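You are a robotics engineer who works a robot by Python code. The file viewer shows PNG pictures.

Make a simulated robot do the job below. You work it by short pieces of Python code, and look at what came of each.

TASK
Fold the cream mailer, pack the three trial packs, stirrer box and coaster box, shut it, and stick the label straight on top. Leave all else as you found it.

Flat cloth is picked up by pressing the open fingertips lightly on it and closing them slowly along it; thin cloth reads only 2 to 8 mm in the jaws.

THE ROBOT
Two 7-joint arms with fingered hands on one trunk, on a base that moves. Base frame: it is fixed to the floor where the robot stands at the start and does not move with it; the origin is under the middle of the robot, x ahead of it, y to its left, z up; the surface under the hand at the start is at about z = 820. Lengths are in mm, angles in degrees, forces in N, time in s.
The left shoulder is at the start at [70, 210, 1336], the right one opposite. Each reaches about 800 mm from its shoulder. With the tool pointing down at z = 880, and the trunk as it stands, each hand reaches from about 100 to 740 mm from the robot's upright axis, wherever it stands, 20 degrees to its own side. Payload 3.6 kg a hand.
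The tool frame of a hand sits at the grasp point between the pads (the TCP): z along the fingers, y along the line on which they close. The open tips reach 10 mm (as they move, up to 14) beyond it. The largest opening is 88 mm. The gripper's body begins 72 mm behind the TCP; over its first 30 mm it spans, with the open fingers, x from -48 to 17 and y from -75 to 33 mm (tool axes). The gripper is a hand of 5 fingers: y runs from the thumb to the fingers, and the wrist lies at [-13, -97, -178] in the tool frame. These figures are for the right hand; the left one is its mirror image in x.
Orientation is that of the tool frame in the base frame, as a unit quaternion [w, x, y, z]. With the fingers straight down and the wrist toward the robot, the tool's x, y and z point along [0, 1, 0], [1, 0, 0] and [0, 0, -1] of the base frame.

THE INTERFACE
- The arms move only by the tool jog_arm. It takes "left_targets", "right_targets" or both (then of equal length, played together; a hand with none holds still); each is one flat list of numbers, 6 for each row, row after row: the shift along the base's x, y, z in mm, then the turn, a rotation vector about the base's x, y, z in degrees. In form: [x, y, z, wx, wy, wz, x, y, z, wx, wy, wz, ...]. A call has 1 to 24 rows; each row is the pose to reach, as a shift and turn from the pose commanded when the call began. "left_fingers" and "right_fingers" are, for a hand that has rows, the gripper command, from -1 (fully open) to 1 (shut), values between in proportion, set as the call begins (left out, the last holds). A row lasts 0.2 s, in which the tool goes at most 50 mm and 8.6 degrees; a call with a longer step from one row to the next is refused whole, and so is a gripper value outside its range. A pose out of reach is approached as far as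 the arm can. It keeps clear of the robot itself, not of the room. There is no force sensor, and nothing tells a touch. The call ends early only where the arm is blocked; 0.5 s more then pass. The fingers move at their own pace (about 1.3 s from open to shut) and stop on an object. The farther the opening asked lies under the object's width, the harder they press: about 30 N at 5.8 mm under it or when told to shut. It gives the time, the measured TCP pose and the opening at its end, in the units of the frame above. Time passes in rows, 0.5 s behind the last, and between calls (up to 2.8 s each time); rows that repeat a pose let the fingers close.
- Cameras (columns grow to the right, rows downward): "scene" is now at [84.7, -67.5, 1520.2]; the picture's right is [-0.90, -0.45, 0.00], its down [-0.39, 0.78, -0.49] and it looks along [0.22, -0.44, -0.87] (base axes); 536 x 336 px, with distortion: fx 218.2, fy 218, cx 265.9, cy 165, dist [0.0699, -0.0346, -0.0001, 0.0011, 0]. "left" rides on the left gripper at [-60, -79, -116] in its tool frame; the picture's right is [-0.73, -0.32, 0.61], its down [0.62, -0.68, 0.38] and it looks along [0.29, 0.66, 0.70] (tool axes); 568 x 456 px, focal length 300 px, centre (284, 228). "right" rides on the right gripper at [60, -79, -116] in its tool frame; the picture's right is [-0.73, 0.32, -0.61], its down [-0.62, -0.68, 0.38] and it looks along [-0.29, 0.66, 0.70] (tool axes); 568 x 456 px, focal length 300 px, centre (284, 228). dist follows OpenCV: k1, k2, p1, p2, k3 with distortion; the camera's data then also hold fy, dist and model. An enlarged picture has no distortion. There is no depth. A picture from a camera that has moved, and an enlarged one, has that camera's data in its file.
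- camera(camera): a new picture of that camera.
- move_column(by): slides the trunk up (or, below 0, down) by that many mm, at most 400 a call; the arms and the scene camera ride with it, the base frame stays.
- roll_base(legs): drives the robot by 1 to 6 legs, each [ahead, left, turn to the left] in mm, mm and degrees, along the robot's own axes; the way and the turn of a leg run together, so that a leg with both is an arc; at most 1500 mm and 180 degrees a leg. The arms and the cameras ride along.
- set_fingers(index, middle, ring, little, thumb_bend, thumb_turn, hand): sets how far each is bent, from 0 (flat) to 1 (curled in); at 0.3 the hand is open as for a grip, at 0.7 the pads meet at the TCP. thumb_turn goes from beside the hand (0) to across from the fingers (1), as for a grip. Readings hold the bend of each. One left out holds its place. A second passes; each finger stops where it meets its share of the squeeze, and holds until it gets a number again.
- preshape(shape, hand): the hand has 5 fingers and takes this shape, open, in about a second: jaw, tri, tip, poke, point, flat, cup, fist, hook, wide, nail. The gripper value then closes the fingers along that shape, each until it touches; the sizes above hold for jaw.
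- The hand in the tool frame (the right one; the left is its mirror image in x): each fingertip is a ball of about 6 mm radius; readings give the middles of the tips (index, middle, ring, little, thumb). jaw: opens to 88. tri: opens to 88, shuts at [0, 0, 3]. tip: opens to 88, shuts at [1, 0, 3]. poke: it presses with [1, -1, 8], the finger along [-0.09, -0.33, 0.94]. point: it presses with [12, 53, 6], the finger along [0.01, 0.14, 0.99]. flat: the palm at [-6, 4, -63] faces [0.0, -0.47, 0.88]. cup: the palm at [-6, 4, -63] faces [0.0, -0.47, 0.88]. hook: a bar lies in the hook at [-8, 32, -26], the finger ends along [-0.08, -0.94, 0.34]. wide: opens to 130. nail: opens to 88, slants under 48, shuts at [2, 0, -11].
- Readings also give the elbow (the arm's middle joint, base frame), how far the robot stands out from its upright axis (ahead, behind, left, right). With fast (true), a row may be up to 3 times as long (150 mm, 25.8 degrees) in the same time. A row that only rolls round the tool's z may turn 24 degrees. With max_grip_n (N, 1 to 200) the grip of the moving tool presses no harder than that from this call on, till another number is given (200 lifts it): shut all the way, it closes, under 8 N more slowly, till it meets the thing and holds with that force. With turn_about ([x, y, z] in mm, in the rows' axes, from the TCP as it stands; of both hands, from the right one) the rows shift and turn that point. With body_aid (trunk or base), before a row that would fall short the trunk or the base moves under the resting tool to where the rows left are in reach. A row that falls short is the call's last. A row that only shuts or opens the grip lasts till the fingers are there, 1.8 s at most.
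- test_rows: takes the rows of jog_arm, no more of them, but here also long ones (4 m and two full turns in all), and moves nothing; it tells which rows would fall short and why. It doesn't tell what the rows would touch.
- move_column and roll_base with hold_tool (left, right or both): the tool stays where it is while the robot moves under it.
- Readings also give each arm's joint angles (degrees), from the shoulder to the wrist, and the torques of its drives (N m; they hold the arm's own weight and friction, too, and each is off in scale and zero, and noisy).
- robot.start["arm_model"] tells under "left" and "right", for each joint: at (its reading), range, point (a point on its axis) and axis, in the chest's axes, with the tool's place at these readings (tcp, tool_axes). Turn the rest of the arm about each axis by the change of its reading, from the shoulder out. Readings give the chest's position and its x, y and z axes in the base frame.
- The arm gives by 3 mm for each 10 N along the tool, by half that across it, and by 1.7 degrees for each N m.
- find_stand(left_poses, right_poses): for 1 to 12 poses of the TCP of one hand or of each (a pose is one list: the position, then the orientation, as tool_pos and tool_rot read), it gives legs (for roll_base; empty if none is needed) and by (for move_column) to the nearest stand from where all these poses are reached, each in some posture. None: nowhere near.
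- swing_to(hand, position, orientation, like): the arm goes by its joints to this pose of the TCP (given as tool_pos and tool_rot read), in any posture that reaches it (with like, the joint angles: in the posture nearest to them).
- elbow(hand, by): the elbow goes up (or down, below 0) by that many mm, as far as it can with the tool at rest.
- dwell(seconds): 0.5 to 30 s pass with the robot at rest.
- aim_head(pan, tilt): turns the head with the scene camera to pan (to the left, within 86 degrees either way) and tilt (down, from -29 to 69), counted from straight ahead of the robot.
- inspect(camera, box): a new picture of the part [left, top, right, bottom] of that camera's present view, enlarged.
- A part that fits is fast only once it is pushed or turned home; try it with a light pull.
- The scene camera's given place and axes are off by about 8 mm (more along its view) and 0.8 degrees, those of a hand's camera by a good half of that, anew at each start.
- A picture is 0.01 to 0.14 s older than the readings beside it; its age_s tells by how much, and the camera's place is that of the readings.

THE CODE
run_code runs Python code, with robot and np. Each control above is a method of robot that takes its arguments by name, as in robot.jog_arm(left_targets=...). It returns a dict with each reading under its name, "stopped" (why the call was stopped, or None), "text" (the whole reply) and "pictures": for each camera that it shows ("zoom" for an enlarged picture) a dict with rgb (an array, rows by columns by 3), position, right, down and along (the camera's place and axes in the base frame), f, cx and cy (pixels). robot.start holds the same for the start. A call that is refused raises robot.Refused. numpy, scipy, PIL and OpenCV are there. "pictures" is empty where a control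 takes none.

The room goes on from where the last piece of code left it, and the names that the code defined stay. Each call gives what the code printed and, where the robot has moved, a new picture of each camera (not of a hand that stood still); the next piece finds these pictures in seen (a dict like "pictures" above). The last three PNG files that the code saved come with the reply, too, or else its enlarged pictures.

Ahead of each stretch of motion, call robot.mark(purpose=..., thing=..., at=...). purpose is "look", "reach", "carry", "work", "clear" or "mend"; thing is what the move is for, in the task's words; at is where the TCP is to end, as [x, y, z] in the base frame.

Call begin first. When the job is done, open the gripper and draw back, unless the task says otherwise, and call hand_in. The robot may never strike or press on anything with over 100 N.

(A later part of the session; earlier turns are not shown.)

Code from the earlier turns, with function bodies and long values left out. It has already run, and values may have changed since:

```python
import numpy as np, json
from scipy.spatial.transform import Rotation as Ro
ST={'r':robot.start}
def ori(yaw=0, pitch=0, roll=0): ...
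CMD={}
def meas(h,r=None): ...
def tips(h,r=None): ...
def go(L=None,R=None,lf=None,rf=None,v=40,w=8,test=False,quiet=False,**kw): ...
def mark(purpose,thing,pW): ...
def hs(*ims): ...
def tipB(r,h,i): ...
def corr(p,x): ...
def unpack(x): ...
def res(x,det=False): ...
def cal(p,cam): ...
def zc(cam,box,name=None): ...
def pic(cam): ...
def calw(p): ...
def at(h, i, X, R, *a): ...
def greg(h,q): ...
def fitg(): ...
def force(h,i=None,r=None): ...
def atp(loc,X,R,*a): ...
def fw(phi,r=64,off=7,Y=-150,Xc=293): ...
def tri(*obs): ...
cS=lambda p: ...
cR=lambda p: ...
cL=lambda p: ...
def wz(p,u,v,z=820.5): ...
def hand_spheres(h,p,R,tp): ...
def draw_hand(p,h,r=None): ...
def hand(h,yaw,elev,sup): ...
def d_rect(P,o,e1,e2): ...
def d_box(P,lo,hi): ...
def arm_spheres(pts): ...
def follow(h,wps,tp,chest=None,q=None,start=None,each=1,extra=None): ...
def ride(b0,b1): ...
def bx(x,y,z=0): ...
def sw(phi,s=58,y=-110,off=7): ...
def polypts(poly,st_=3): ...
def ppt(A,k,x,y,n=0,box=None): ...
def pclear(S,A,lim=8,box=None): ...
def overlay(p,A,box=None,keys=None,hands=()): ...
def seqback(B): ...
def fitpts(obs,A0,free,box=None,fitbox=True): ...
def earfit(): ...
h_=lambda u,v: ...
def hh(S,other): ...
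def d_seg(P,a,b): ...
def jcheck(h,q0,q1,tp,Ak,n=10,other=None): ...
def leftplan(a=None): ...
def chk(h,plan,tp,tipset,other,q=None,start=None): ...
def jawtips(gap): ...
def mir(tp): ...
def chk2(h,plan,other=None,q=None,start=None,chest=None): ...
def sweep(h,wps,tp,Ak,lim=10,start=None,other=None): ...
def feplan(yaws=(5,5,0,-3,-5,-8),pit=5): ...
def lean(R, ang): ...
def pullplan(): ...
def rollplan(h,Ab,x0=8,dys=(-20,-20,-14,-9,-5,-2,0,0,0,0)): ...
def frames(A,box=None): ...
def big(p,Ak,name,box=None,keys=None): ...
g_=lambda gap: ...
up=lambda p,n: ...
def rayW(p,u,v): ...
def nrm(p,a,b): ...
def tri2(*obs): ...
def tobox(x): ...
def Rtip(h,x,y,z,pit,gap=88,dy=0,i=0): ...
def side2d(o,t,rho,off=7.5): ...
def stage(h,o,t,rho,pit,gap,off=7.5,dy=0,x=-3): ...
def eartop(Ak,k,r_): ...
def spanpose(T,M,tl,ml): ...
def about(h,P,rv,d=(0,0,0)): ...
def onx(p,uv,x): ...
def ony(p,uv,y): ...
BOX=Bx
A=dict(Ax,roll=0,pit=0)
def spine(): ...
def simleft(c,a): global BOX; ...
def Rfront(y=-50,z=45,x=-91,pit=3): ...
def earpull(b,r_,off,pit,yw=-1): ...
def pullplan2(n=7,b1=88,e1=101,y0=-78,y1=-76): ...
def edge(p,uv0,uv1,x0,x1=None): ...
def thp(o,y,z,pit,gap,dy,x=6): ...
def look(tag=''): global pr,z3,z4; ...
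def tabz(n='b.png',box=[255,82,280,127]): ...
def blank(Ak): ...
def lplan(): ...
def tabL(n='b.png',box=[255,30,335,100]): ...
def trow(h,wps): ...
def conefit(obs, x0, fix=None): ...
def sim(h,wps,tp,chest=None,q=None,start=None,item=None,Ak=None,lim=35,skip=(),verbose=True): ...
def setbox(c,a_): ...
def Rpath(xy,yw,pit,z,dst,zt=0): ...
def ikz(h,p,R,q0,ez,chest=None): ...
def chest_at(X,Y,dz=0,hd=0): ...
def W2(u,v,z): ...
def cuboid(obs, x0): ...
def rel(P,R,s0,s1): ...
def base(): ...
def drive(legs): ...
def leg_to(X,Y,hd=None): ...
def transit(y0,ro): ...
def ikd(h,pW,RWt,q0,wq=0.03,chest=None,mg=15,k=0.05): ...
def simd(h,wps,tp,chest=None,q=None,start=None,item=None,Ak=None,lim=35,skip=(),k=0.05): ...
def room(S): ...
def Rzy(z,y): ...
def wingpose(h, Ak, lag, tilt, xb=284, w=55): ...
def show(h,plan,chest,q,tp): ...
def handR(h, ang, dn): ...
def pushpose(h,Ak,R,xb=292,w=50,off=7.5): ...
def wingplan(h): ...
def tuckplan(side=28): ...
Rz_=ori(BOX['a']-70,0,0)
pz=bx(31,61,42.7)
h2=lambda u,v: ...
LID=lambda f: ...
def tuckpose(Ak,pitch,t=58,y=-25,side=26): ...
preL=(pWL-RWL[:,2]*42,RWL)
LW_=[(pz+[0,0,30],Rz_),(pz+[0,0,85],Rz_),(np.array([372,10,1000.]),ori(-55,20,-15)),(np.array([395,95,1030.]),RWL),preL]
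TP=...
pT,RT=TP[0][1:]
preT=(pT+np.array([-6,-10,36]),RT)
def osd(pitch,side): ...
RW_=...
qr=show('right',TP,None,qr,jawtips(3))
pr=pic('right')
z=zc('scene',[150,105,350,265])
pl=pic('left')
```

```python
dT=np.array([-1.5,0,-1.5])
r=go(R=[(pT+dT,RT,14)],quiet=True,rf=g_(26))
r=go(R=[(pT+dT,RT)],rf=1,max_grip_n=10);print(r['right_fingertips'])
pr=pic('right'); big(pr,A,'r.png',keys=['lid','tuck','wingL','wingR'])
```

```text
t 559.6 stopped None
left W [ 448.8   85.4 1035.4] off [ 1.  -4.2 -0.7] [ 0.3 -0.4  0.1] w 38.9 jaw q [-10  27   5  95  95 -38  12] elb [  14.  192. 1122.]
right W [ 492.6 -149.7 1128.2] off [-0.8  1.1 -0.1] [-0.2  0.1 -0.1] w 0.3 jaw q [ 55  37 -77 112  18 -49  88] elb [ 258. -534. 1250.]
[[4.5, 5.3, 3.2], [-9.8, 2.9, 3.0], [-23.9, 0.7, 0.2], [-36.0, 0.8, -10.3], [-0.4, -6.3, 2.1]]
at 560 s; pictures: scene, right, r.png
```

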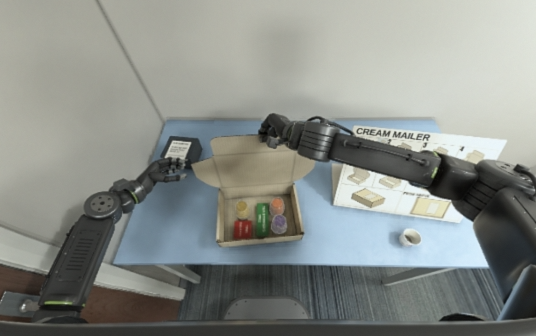

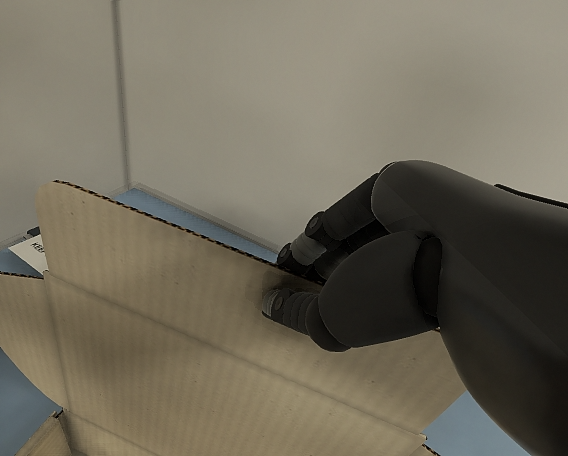

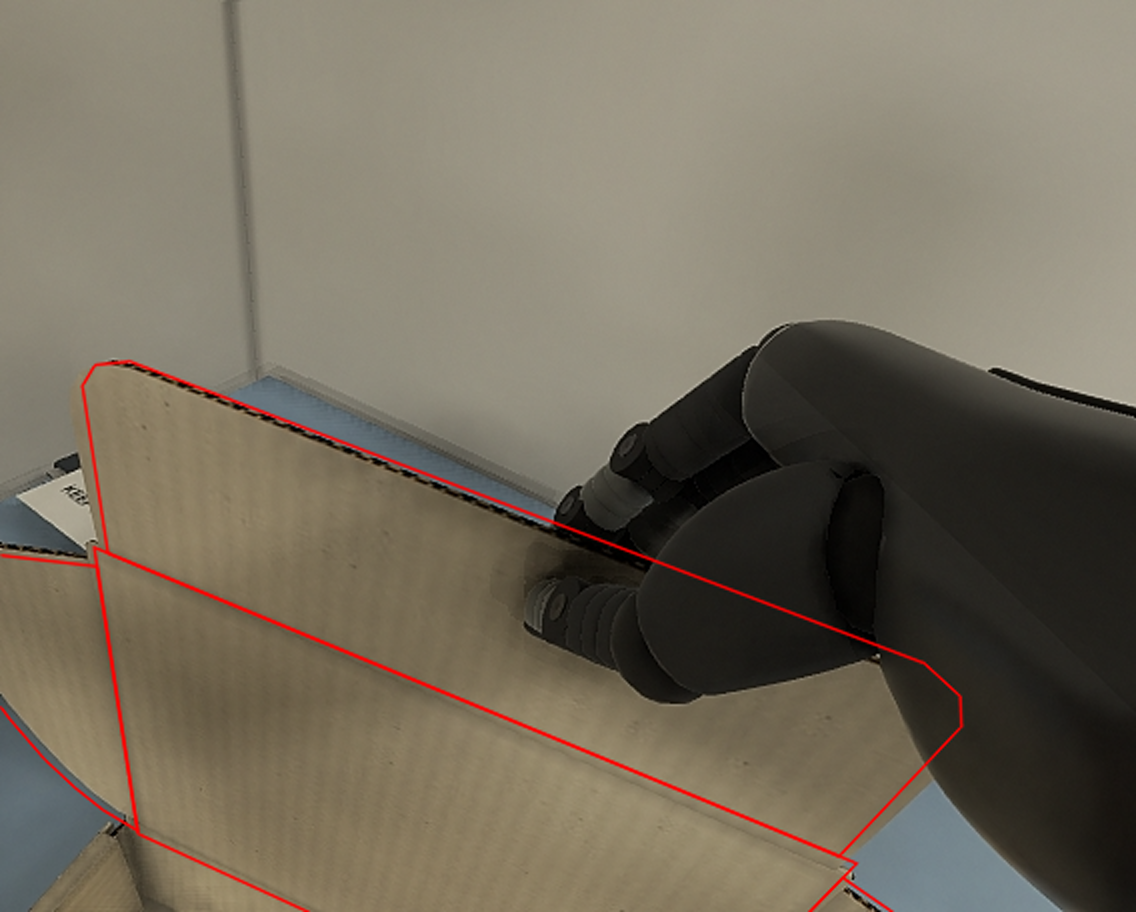

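```python
def tuckpose2(t,f,lag,side=30,tt=57,y=-25):
    Ak=dict(A,tuck=t,lid=LID(f))
    R=ori(BOX['a'],t-(f-90))@Ro.from_rotvec([0,np.radians(side),0]).as_matrix()@Ro.from_rotvec([np.radians(lag),0,0]).as_matrix()
    return Ak,ppt(Ak,'tuck',333+tt,y,0)-R@np.array([-3,0,3.])+np.array([-1.5,0,-0.5]),R
for lg in (-20,20): print(lg,(tuckpose2(0,96.2,lg)[2][:,2]).round(2),RT[:,2].round(2))
TP=[tuckpose2(*x) for x in [(8,93,-16),(18,93,-11),(30,94,-4),(45,95.5,4),(60,97,12),(75,98.5,18),(90,100,22),(102,101,25),(113,102,27)]]
show('right',TP,None,ST['r']['right_joint angles'],jawtips(3))
r_=go(R=[(p,R) for _,p,R in TP],test=True)
```

```text
-20 [ 0.2   0.5  -0.85] [ 0.15  0.52 -0.84]
20 [-0.48  0.42 -0.77] [ 0.15  0.52 -0.84]
[ 473. -153. 1129.] [ 47  37 -74 118   2 -57  98] e0 wr [ 331. -253. 1235.] elb [ 236. -529. 1225.] {} {'tuck': (-4, 'li_d')}
[ 463. -154. 1127.] [ 44  39 -75 120  -8 -53  99] e0 wr [ 316. -261. 1218.] elb [ 222. -538. 1218.] {} {'tuck': (-1, 'li_d')}
[ 455. -155. 1123.] [ 41  40 -75 120 -15 -49 100] e0 wr [ 307. -269. 1202.] elb [ 210. -545. 1213.] {} {'tuck': (0, 'mi_t')}
[ 448. -156. 1115.] [ 37  41 -75 119 -26 -43 101] e0 wr [ 298. -277. 1180.] elb [ 196. -550. 1205.] {} {'tuck': (0, 'mi_t')}
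[ 442. -157. 1105.] [ 34  41 -75 117 -39 -38 104] e0 wr [ 292. -282. 1156.] elb [ 182. -551. 1195.] {} {'tuck': (0, 'ix_t')}
[ 440. -157. 1092.] [ 29  40 -74 113 -58 -35 111] e0 wr [ 286. -286. 1124.] elb [ 167. -547. 1182.] {} {'tuck': (0, 'ix_t')}
[ 440. -157. 1078.] [ 29  39 -78 106 -82 -39 126] e0 wr [ 284. -287. 1084.] elb [ 167. -539. 1176.] {} {'tuck': (0, 'ix_t')}
[ 441. -157. 1066.] [ 30  36 -82  98 -96 -46 135] e0 wr [ 287. -287. 1050.] elb [ 174. -528. 1171.] {} {'tuck': (0, 'ix_t')}
[ 445. -156. 1055.] [  31   33  -86   89 -107  -54  141] e0 wr [ 294. -286. 1017.] elb [ 181. -512. 1165.] {} {'tuck': (0, 'ix_t')}
14 rows: every row is in reach
right fingertips at the last pose, as now bent (base frame): [[369.0, -288.0, 1058.0], [373.0, -303.0, 1058.0], [374.0, -317.0, 1058.0], [368.0, -331.0, 1063.0], [367.0, -295.0, 1048.0]]
at 560 s; pictures: scene
```

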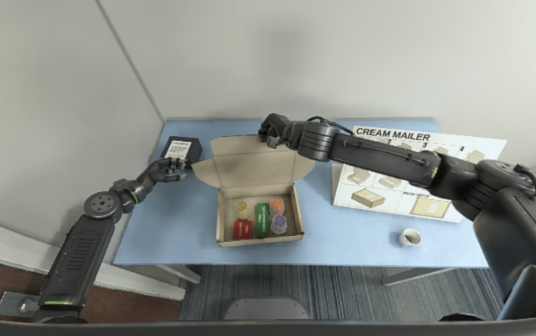

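```python
mark('work','mailer tuck flap',TP[-1][1])
r=go(R=[(p,R) for _,p,R in TP[:5]],v=11,w=5);print(r['right_fingertips'],force('right')[0])
Ak=TP[4][0];pl=pic('left'); big(pl,Ak,'l.png',keys=['lid','tuck','wingL','wingR']); z=zc('scene',[150,105,350,265]); big(z,Ak,'s.png')
```

```text
t 562.1 stopped None
left W [ 448.1   84.2 1036.6] off [ 0.3 -5.4  0.5] [ 0.  -0.4  0.2] w 38.9 jaw q [ -9  27   5  95  95 -38  11] elb [  14.  189. 1126.]
right W [ 440.  -156.5 1112. ] off [-2.4  0.1  7.4] [ 0.3 -0.1 -0.3] w 0.3 jaw q [ 34  41 -75 118 -38 -40 103] elb [ 184. -552. 1199.]
[[4.6, 11.4, 5.2], [-9.3, 5.2, 3.9], [-22.4, -0.5, -0.8], [-35.2, 1.8, -9.9], [6.3, 1.7, -0.6]] [  2.4   2.3 -16. ]
at 562 s; pictures: scene, right, l.png, s.png
```

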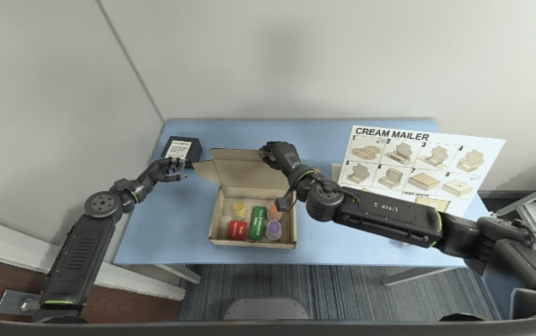

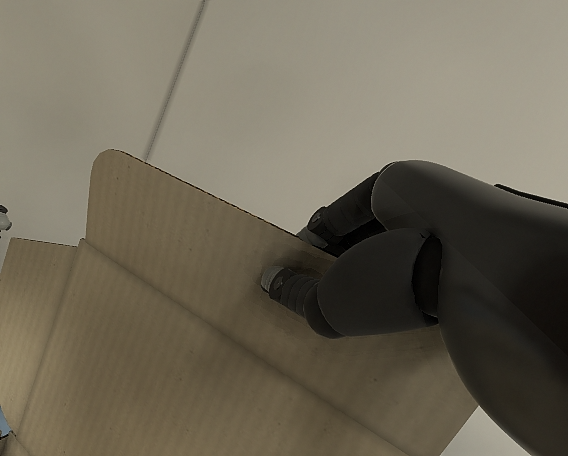

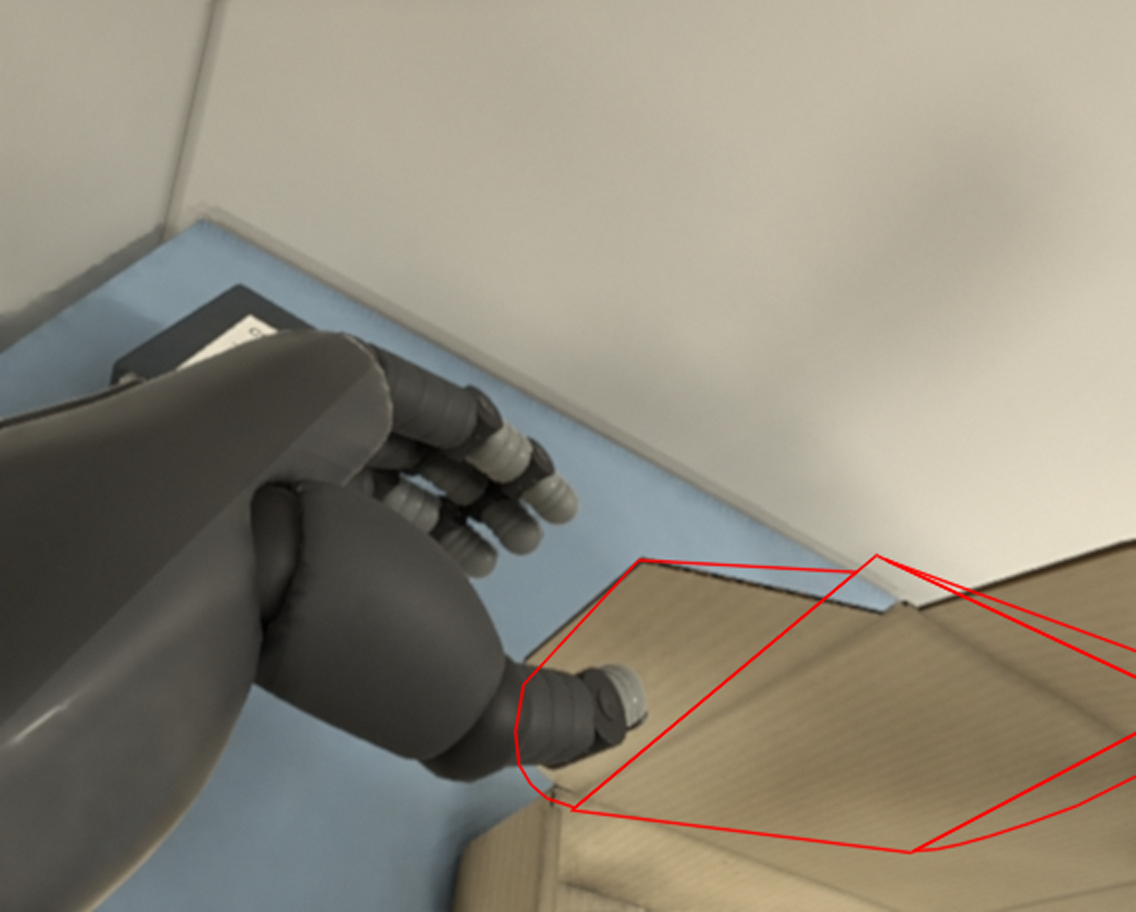

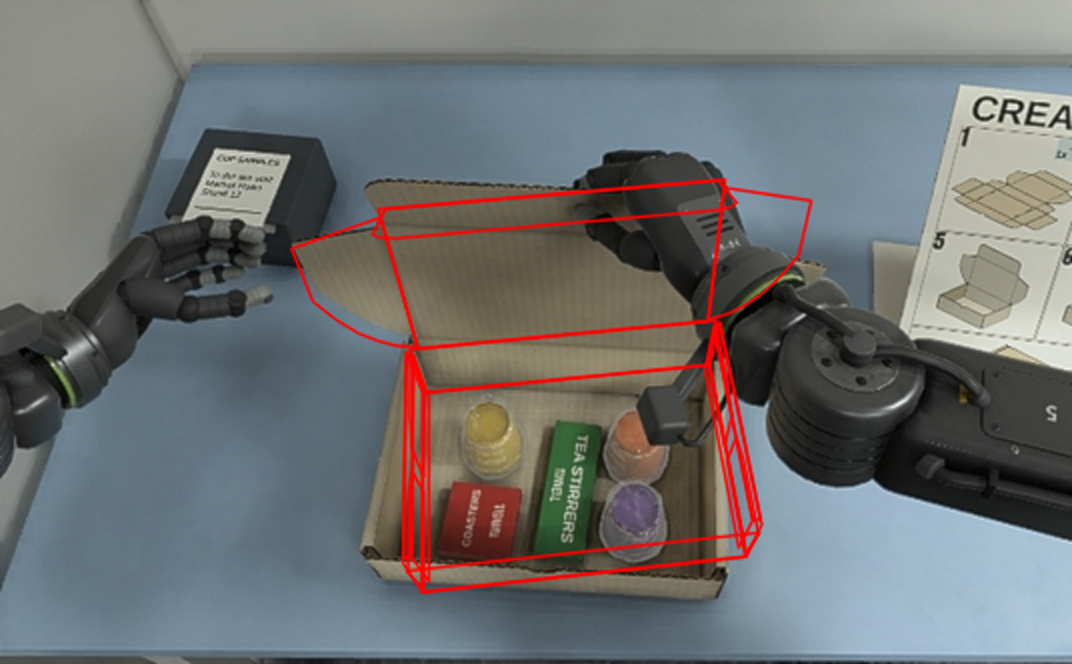

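```python
pr=pic('right'); up(pr,'r.png'); up(z,'s.png'); up(pl,'l.png'); print(tips('right').round(1), force('right'))
```

```text
[[ 448.5 -147.9 1117.6]
 [ 450.2 -161.1 1110.1]
 [ 450.2 -175.3 1105.4]
 [ 453.7 -190.4 1109.1]
 [ 437.8 -151.4 1115.5]] (array([  2.4,   2.3, -16. ]), array([ 0.1,  0.6, -0.4, -0.5, -0.8,  0.4, -0.3]))
at 562 s; pictures: r.png, s.png, l.png
```

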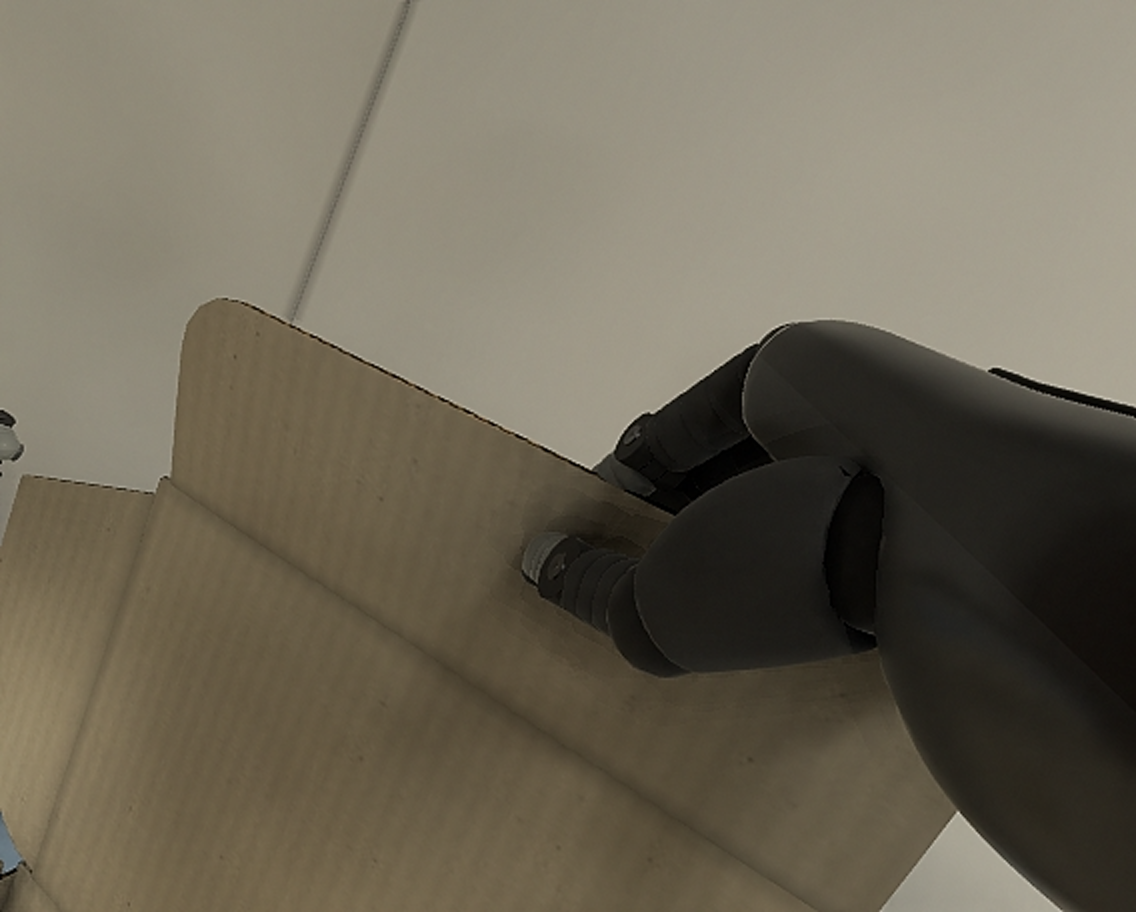

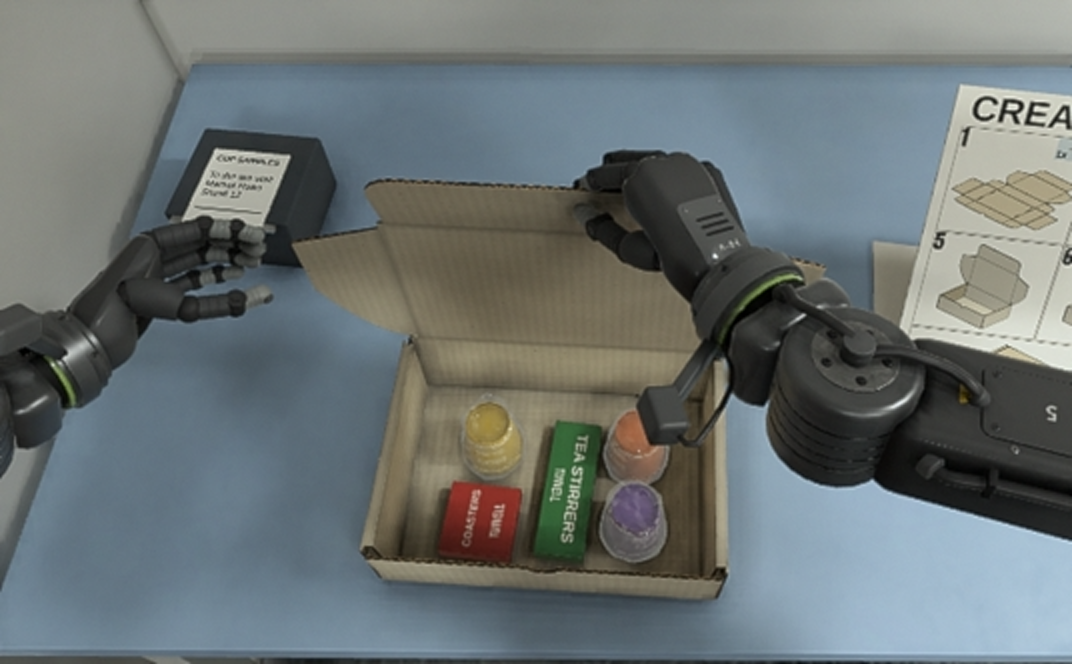

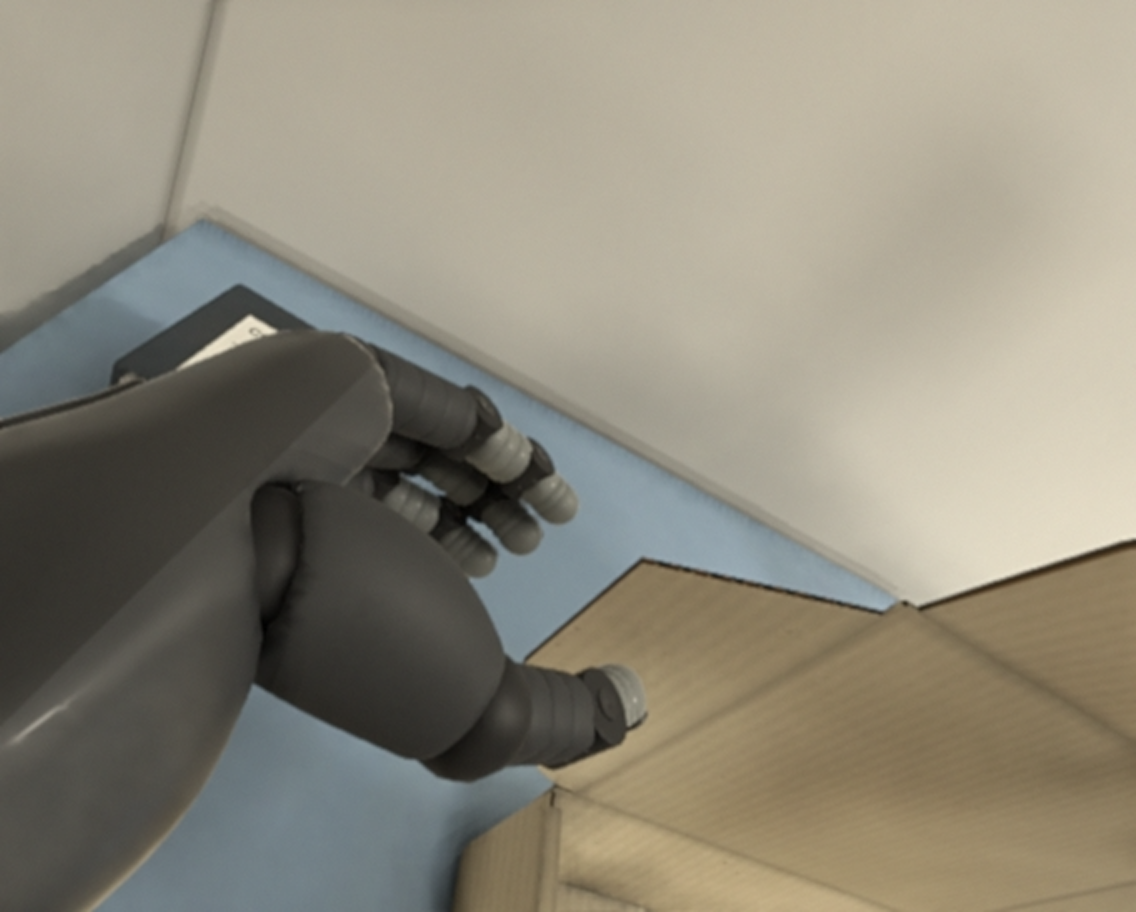

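```python
obs=[(z,'base',(-89,134),h2(383,580)),(z,'base',(-89,-134),h2(718,599)),(z,'lid',(333,123),h2(379,225)),(z,'wingL',(302,191),h2(292,241)),(z,'wingL',(240,191),h2(313,288)),(z,'wingR',(302,-191),h2(826,266)),
(z,'lid',(164.5,123),h2(417,337)),(z,'tuck',(405,102),h2(385,180)),
(pl,'wingL',(302,191),h2(642,559)),(pl,'lid',(333,123),h2(902,601)),(pl,'lid',(164.5,123),h2(556,787)),
(pr,'lid',(333,123),h2(162,477)),(pr,'wingL',(302,191),h2(22,476)),(pr,'tuck',(405,102),h2(235,301)),(pr,'lid',(164.5,123),h2(32,868))]
A2,B2=fitpts(obs,dict(A,tuck=25,lid=5),['back','lid','tuck','wingL','wingR','dz'],box=dict(c=np.array([378.,-130]),a=-3))
big(z,A2,'s.png',B2);big(pr,A2,'r.png',B2,keys=['lid','tuck','wingL','wingR'])
Rk,tk=frames(A2,B2)['tuck'];print(((tips('right')-tk)@Rk).round(1))
```

```text
fit {'back': 85.7, 'lid': 5.9, 'tuck': 10.1, 'wingL': -0.4, 'wingR': -1.1, 'dz': 1.7} [ 367.7 -125.6] -2.6 res [0.4 0.4 1.9 2.5 1.4 0.9 0.9 1.7 1.9 1.9 5.7 1.2 0.7 0.9 3.1]
[[382.5 -18.6  -3.2]
 [374.7 -31.7  -3.9]
 [369.9 -46.   -3.6]
 [372.8 -60.9  -8.4]
 [382.6 -22.7   7.5]]
at 562 s; pictures: s.png, r.png
```

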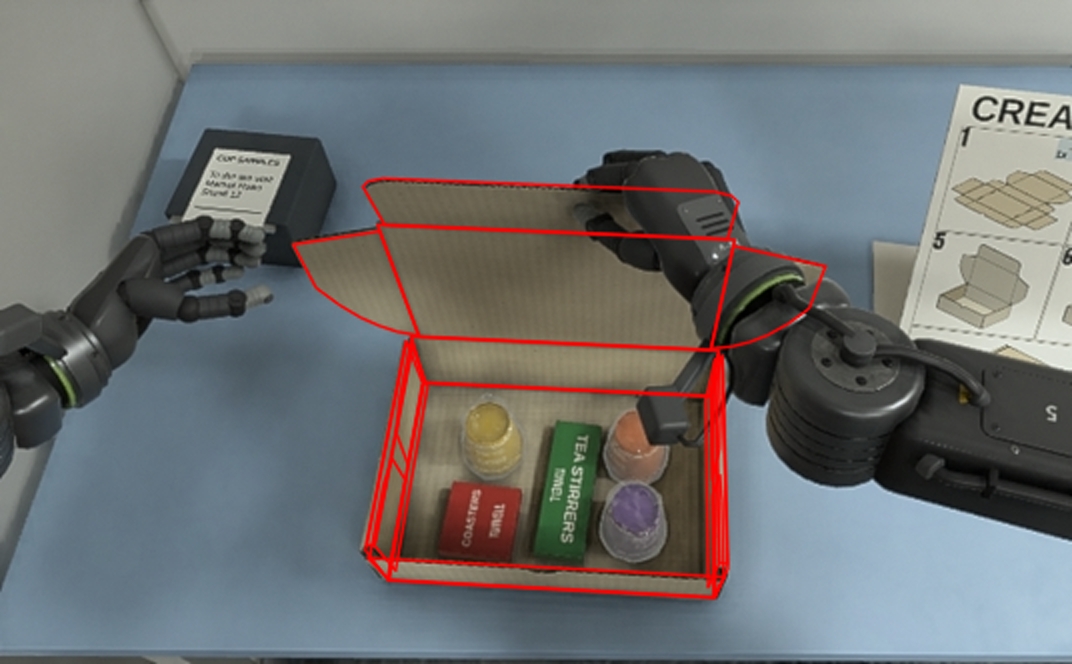

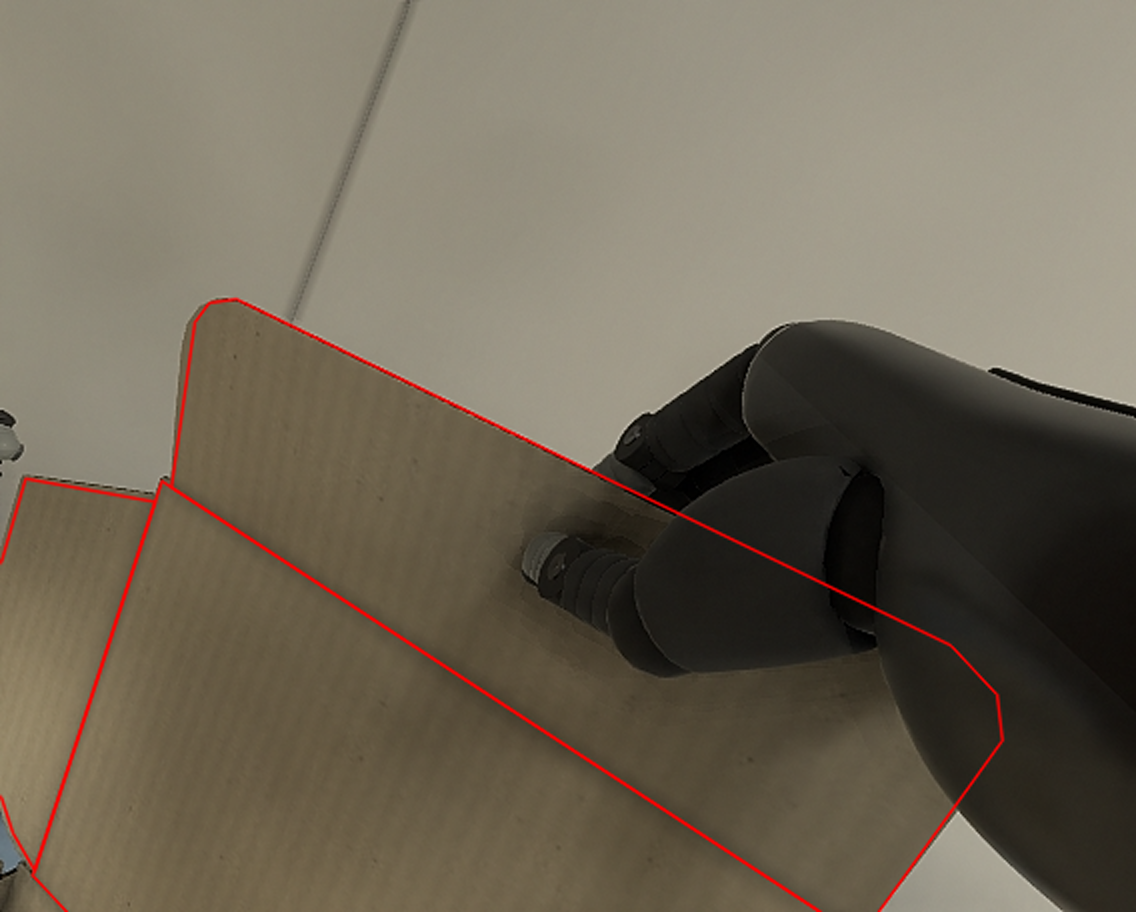

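```python
BOX['c']=B2['c'];BOX['a']=B2['a'];A.update(back=86.8,wingL=0,wingR=-1,dz=1.8,lid=5,tuck=8)
def tuckpose2(t,f,lag,side=5,tt=57,y=-20):
    Ak=dict(A,tuck=t,lid=LID(f))
    R=ori(BOX['a'],t-(f-90))@Ro.from_rotvec([0,np.radians(side),0]).as_matrix()@Ro.from_rotvec([np.radians(lag),0,0]).as_matrix()
    return Ak,ppt(Ak,'tuck',333+tt,y,0)-R@np.array([-3,0,3.]),R
TP=[tuckpose2(*x) for x in [(6,88.5,-32),(16,88,-32),(28,89,-27),(42,91,-18),(58,94,-6),(75,97,6),(90,99,16),(102,101,22),(113,102,26)]]
show('right',TP,None,ST['r']['right_joint angles'],jawtips(3))
for Ak,p,R in TP[:3]:
    Rk,tk=frames(Ak)['tuck'];print(((p+jawtips(3)@R.T-tk)@Rk).round(1)[:,[0,2]].T)
r_=go(R=[(p,R) for _,p,R in TP],test=True)
```

```text
[ 445. -146. 1128.] [ 17  12 -59 117 -45 -76  66] e0 wr [ 256. -159. 1202.] elb [ 138. -411. 1111.] {} {'tuck': (-4, 'li_t')}
[ 433. -146. 1125.] [ 11  13 -60 114 -63 -68  74] e0 wr [ 234. -158. 1164.] elb [ 106. -414. 1101.] {} {'tuck': (-4, 'li_t')}
[ 426. -145. 1120.] [  9  14 -62 112 -72 -66  82] e0 wr [ 224. -159. 1138.] elb [  99. -421. 1101.] {} {'tuck': (-3, 'li_t')}
[ 422. -145. 1113.] [  9  15 -64 109 -77 -66  86] e0 wr [ 219. -161. 1121.] elb [  97. -426. 1101.] {} {'tuck': (0, 'li_t')}
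[ 422. -145. 1103.] [ 10  16 -64 107 -79 -65  89] e0 wr [ 219. -163. 1108.] elb [  98. -429. 1102.] {} {'tuck': (1, 'mi_t')}
[ 424. -145. 1090.] [ 10  16 -66 103 -83 -65  93] e0 wr [ 221. -165. 1088.] elb [ 100. -431. 1103.] {} {'tuck': (1, 'ix_t')}
[ 426. -145. 1077.] [ 11  16 -67  98 -88 -66  99] e0 wr [ 224. -166. 1064.] elb [ 104. -430. 1104.] {} {'tuck': (1, 'mi_t')}
[ 431. -146. 1066.] [ 11  15 -67  92 -94 -67 105] e0 wr [ 231. -167. 1039.] elb [ 106. -424. 1103.] {} {'tuck': (1, 'mi_t')}
[ 435. -146. 1055.] [  11   13  -66   84 -105  -68  114] e0 wr [ 238. -167. 1008.] elb [ 104. -410. 1100.] {} {'tuck': (1, 'ix_t')}
[[395.2 393.9 395.8 404.2 386.2]
 [ -7.1  -7.2  -6.4  -2.6   8.5]]
[[395.2 393.9 395.8 404.2 386.2]
 [ -7.1  -7.2  -6.4  -2.6   8.5]]
[[394.5 393.3 395.2 404.  386.9]
 [ -7.5  -7.5  -7.   -4.1   8.9]]
14 rows: every row is in reach
right fingertips at the last pose, as now bent (base frame): [[369.0, -279.0, 1065.0], [362.0, -291.0, 1059.0], [353.0, -303.0, 1055.0], [341.0, -312.0, 1060.0], [362.0, -275.0, 1057.0]]
at 562 s; pictures: scene
```

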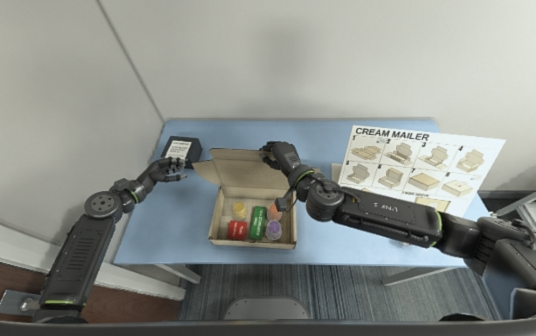

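```python
mark('mend','mailer tuck flap',TP[0][1])
p0,R0=CMD['right']
r=go(R=[(p0+[0,0,6],R0),(TP[0][1],TP[0][2],8)],rf=g_(20),quiet=True)
r=go(R=[(TP[0][1],TP[0][2])],rf=1,max_grip_n=15);print(r['right_fingertips'],force('right')[0])
pr=pic('right'); big(pr,TP[0][0],'r.png',keys=['lid','tuck','wingL','wingR']); z=zc('scene',[150,105,350,265]); big(z,TP[0][0],'s.png')
```

```text
t 566.6 stopped None
left W [ 449.3   85.8 1035.4] off [ 1.5 -3.8 -0.7] [ 0.1 -0.3  0.1] w 38.9 jaw q [-10  27   5  95  95 -38  11] elb [  14.  192. 1125.]
right W [ 444.6 -145.6 1127.7] off [-0.3  0.7  0. ] [ 0.2  0.4 -0.2] w 1.5 jaw q [ 21  14 -63 117 -44 -81  70] elb [ 160. -422. 1116.]
[[3.8, 5.7, 3.2], [-10.0, 5.2, 2.9], [-23.3, 5.4, 1.0], [-34.0, 15.3, -10.1], [0.0, -7.0, 2.0]] [-1.3 -0.   2.8]
at 567 s; pictures: scene, right, r.png, s.png
```

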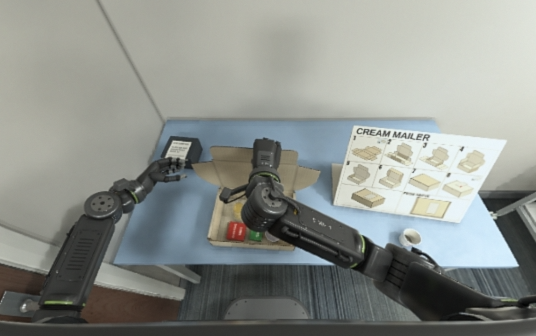

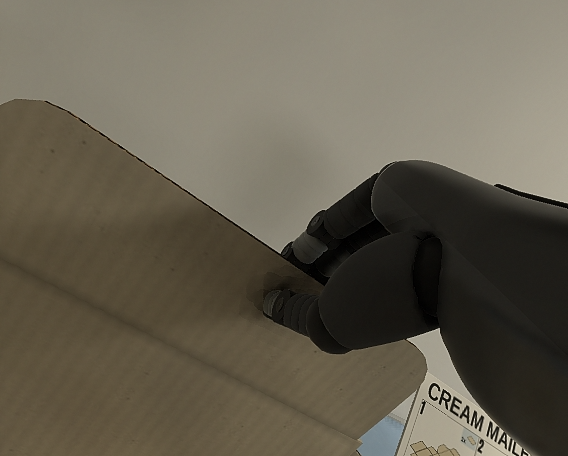

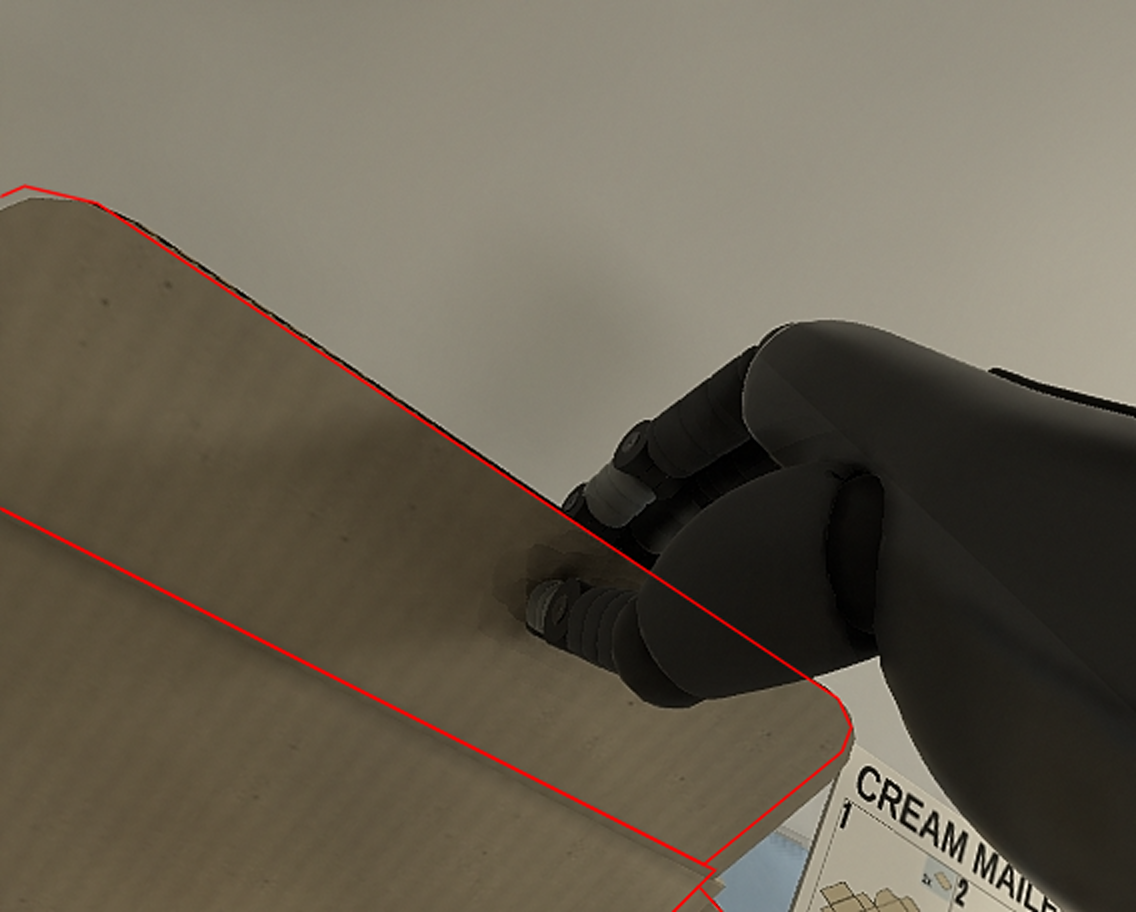

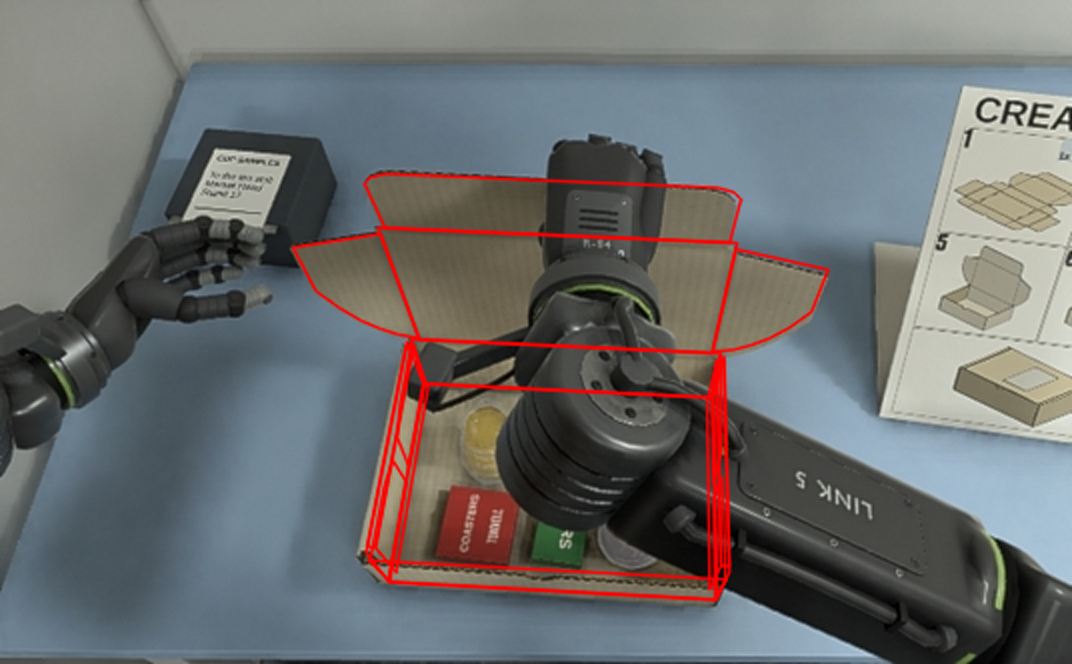

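```python
mark('work','mailer tuck flap',TP[-1][1])
r=go(R=[(p,R) for _,p,R in TP[1:4]],v=7,w=4);print(r['right_fingertips'],force('right')[0])
Ak=TP[3][0];pr=pic('right'); big(pr,Ak,'r.png',keys=['lid','tuck','wingL','wingR']);pl=pic('left'); big(pl,Ak,'l.png',keys=['lid','tuck','wingL','wingR']); z=zc('scene',[150,105,350,265]); big(z,Ak,'s.png')
```

```text
t 568.5 stopped None
left W [ 448.1   85.9 1035.7] off [ 0.3 -3.7 -0.4] [ 0.1 -0.4  0.2] w 38.9 jaw q [ -9  28   5  95  94 -38  12] elb [  11.  192. 1123.]
right W [ 418.6 -143.8 1117.6] off [-2.9  1.5  4.2] [ 0.3  0.1 -0. ] w 1.5 jaw q [  9  15 -64 110 -77 -67  85] elb [ 101. -429. 1098.]
[[2.9, 6.6, 3.3], [-9.4, 6.5, 3.7], [-23.1, 7.3, 0.9], [-35.8, 14.0, -10.5], [0.4, -5.6, 1.4]] [ 1.7  0.7 -8.8]
at 569 s; pictures: scene, right, r.png, l.png, s.png
```

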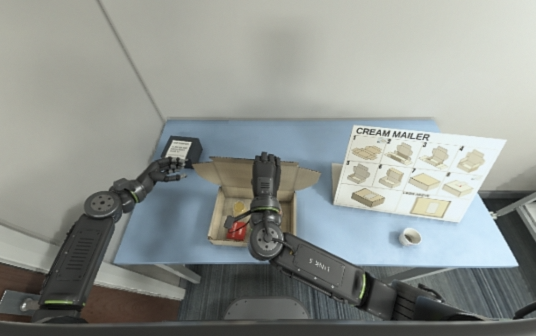

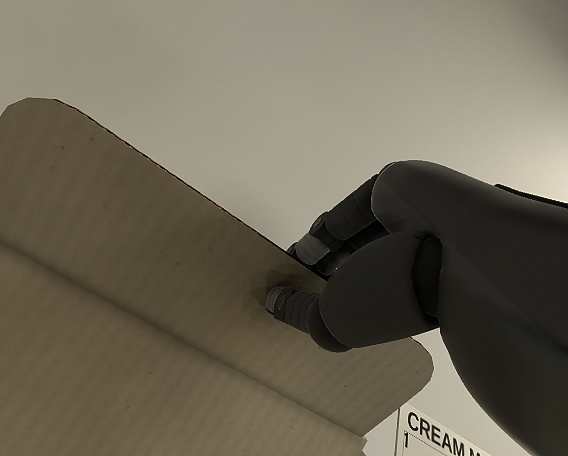

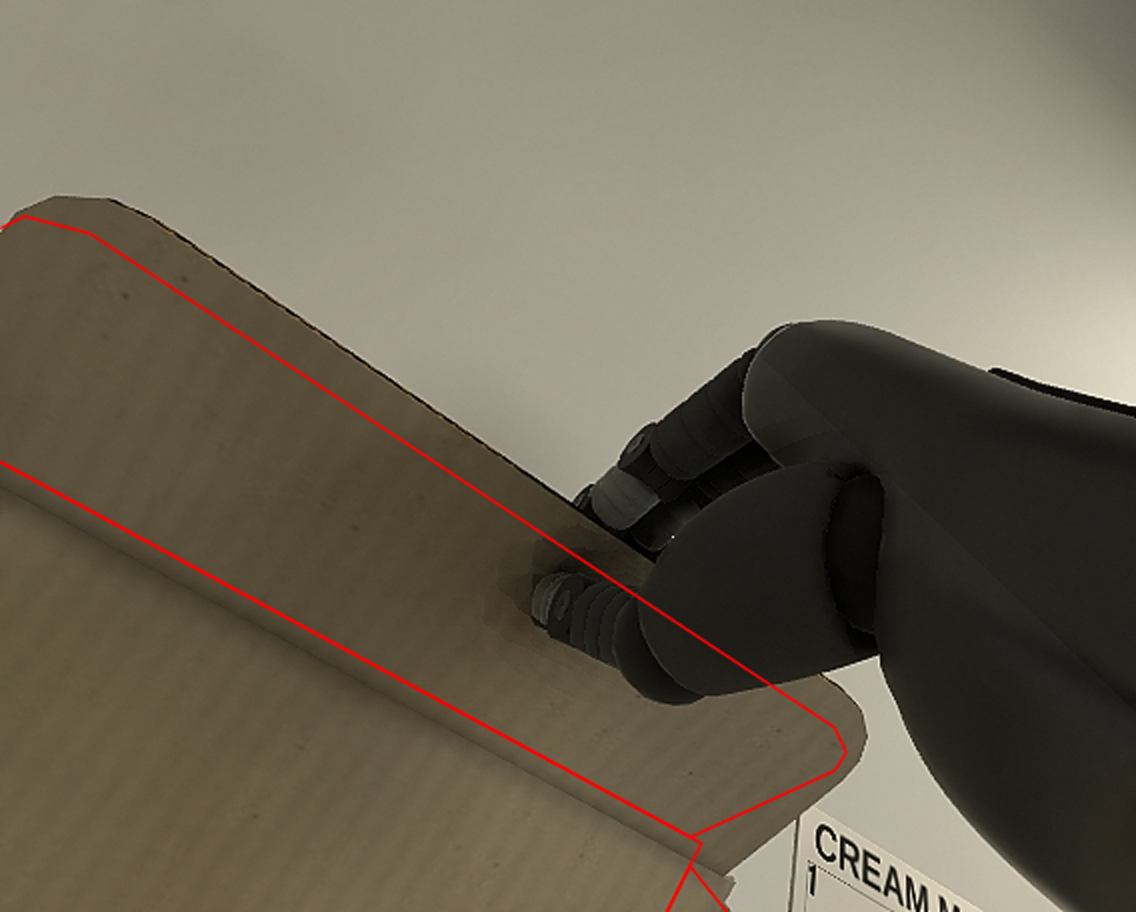

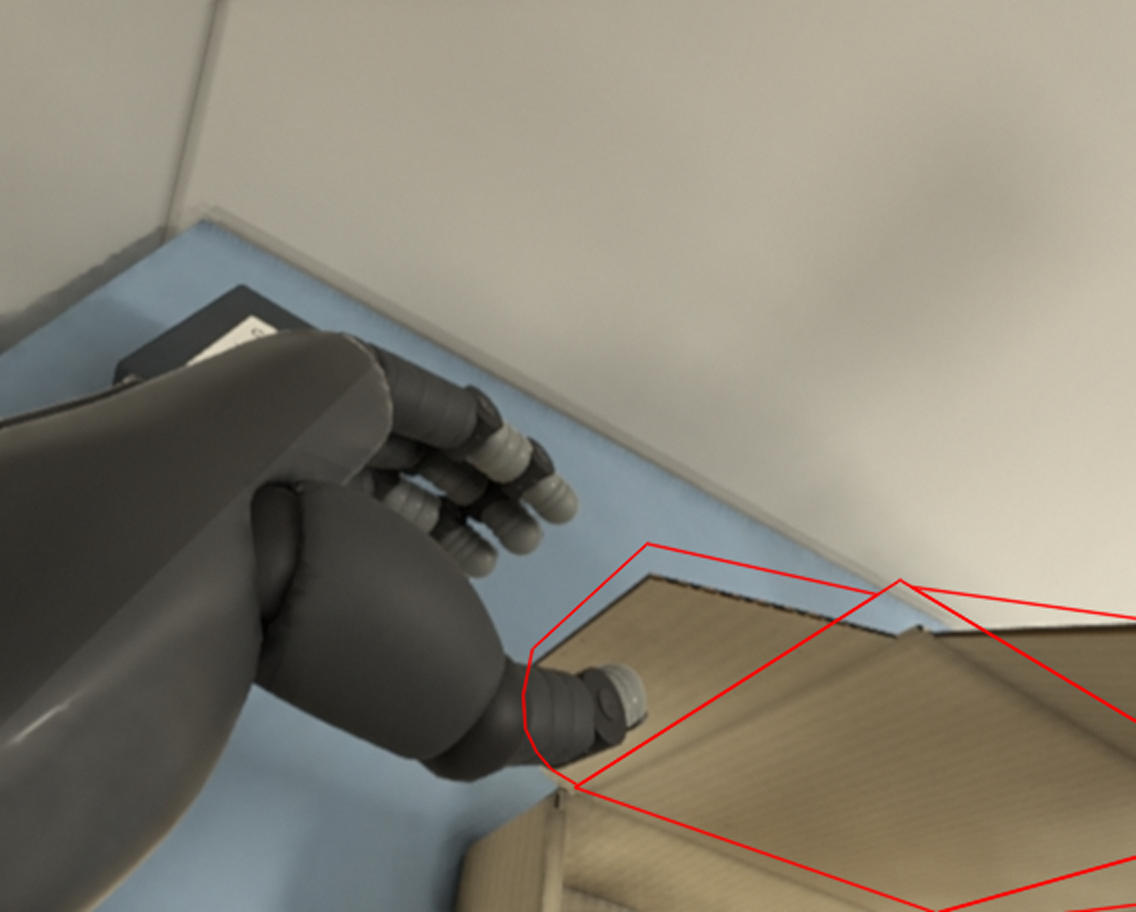

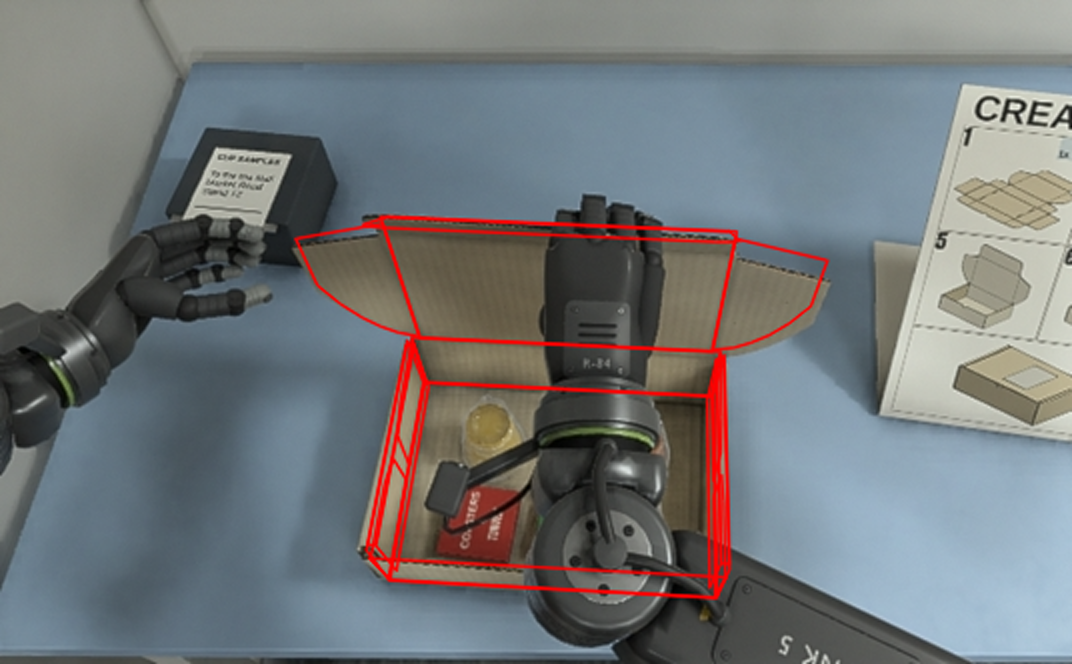

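```python
TP2=[tuckpose2(*x) for x in [(58,93,-10),(75,95,0),(90,97,10),(103,99,18),(116,100,26)]]
r=go(R=[(p+[-2,0,0],R) for _,p,R in TP2[:3]],v=7,w=4,quiet=True);print(r['right_fingertips'],force('right')[0],(meas('right')[0]-CMD['right'][0]).round(1))
Ak=TP2[2][0];pr=pic('right'); big(pr,Ak,'r.png',keys=['lid','tuck','wingL','wingR']);pl=pic('left'); big(pl,Ak,'l.png',keys=['lid','tuck','wingL','wingR']); z=zc('scene',[150,105,350,265]); big(z,Ak,'s.png')
```

```text
[[4.6, 4.8, 3.2], [-8.8, 5.7, 3.2], [-22.7, 6.0, -1.4], [-35.8, 13.3, -11.3], [-0.1, -5.5, 2.2]] [ 3.4  0.8 -4.5] [-4.   1.4  3.5]
at 571 s; pictures: scene, right, r.png, l.png, s.png
```

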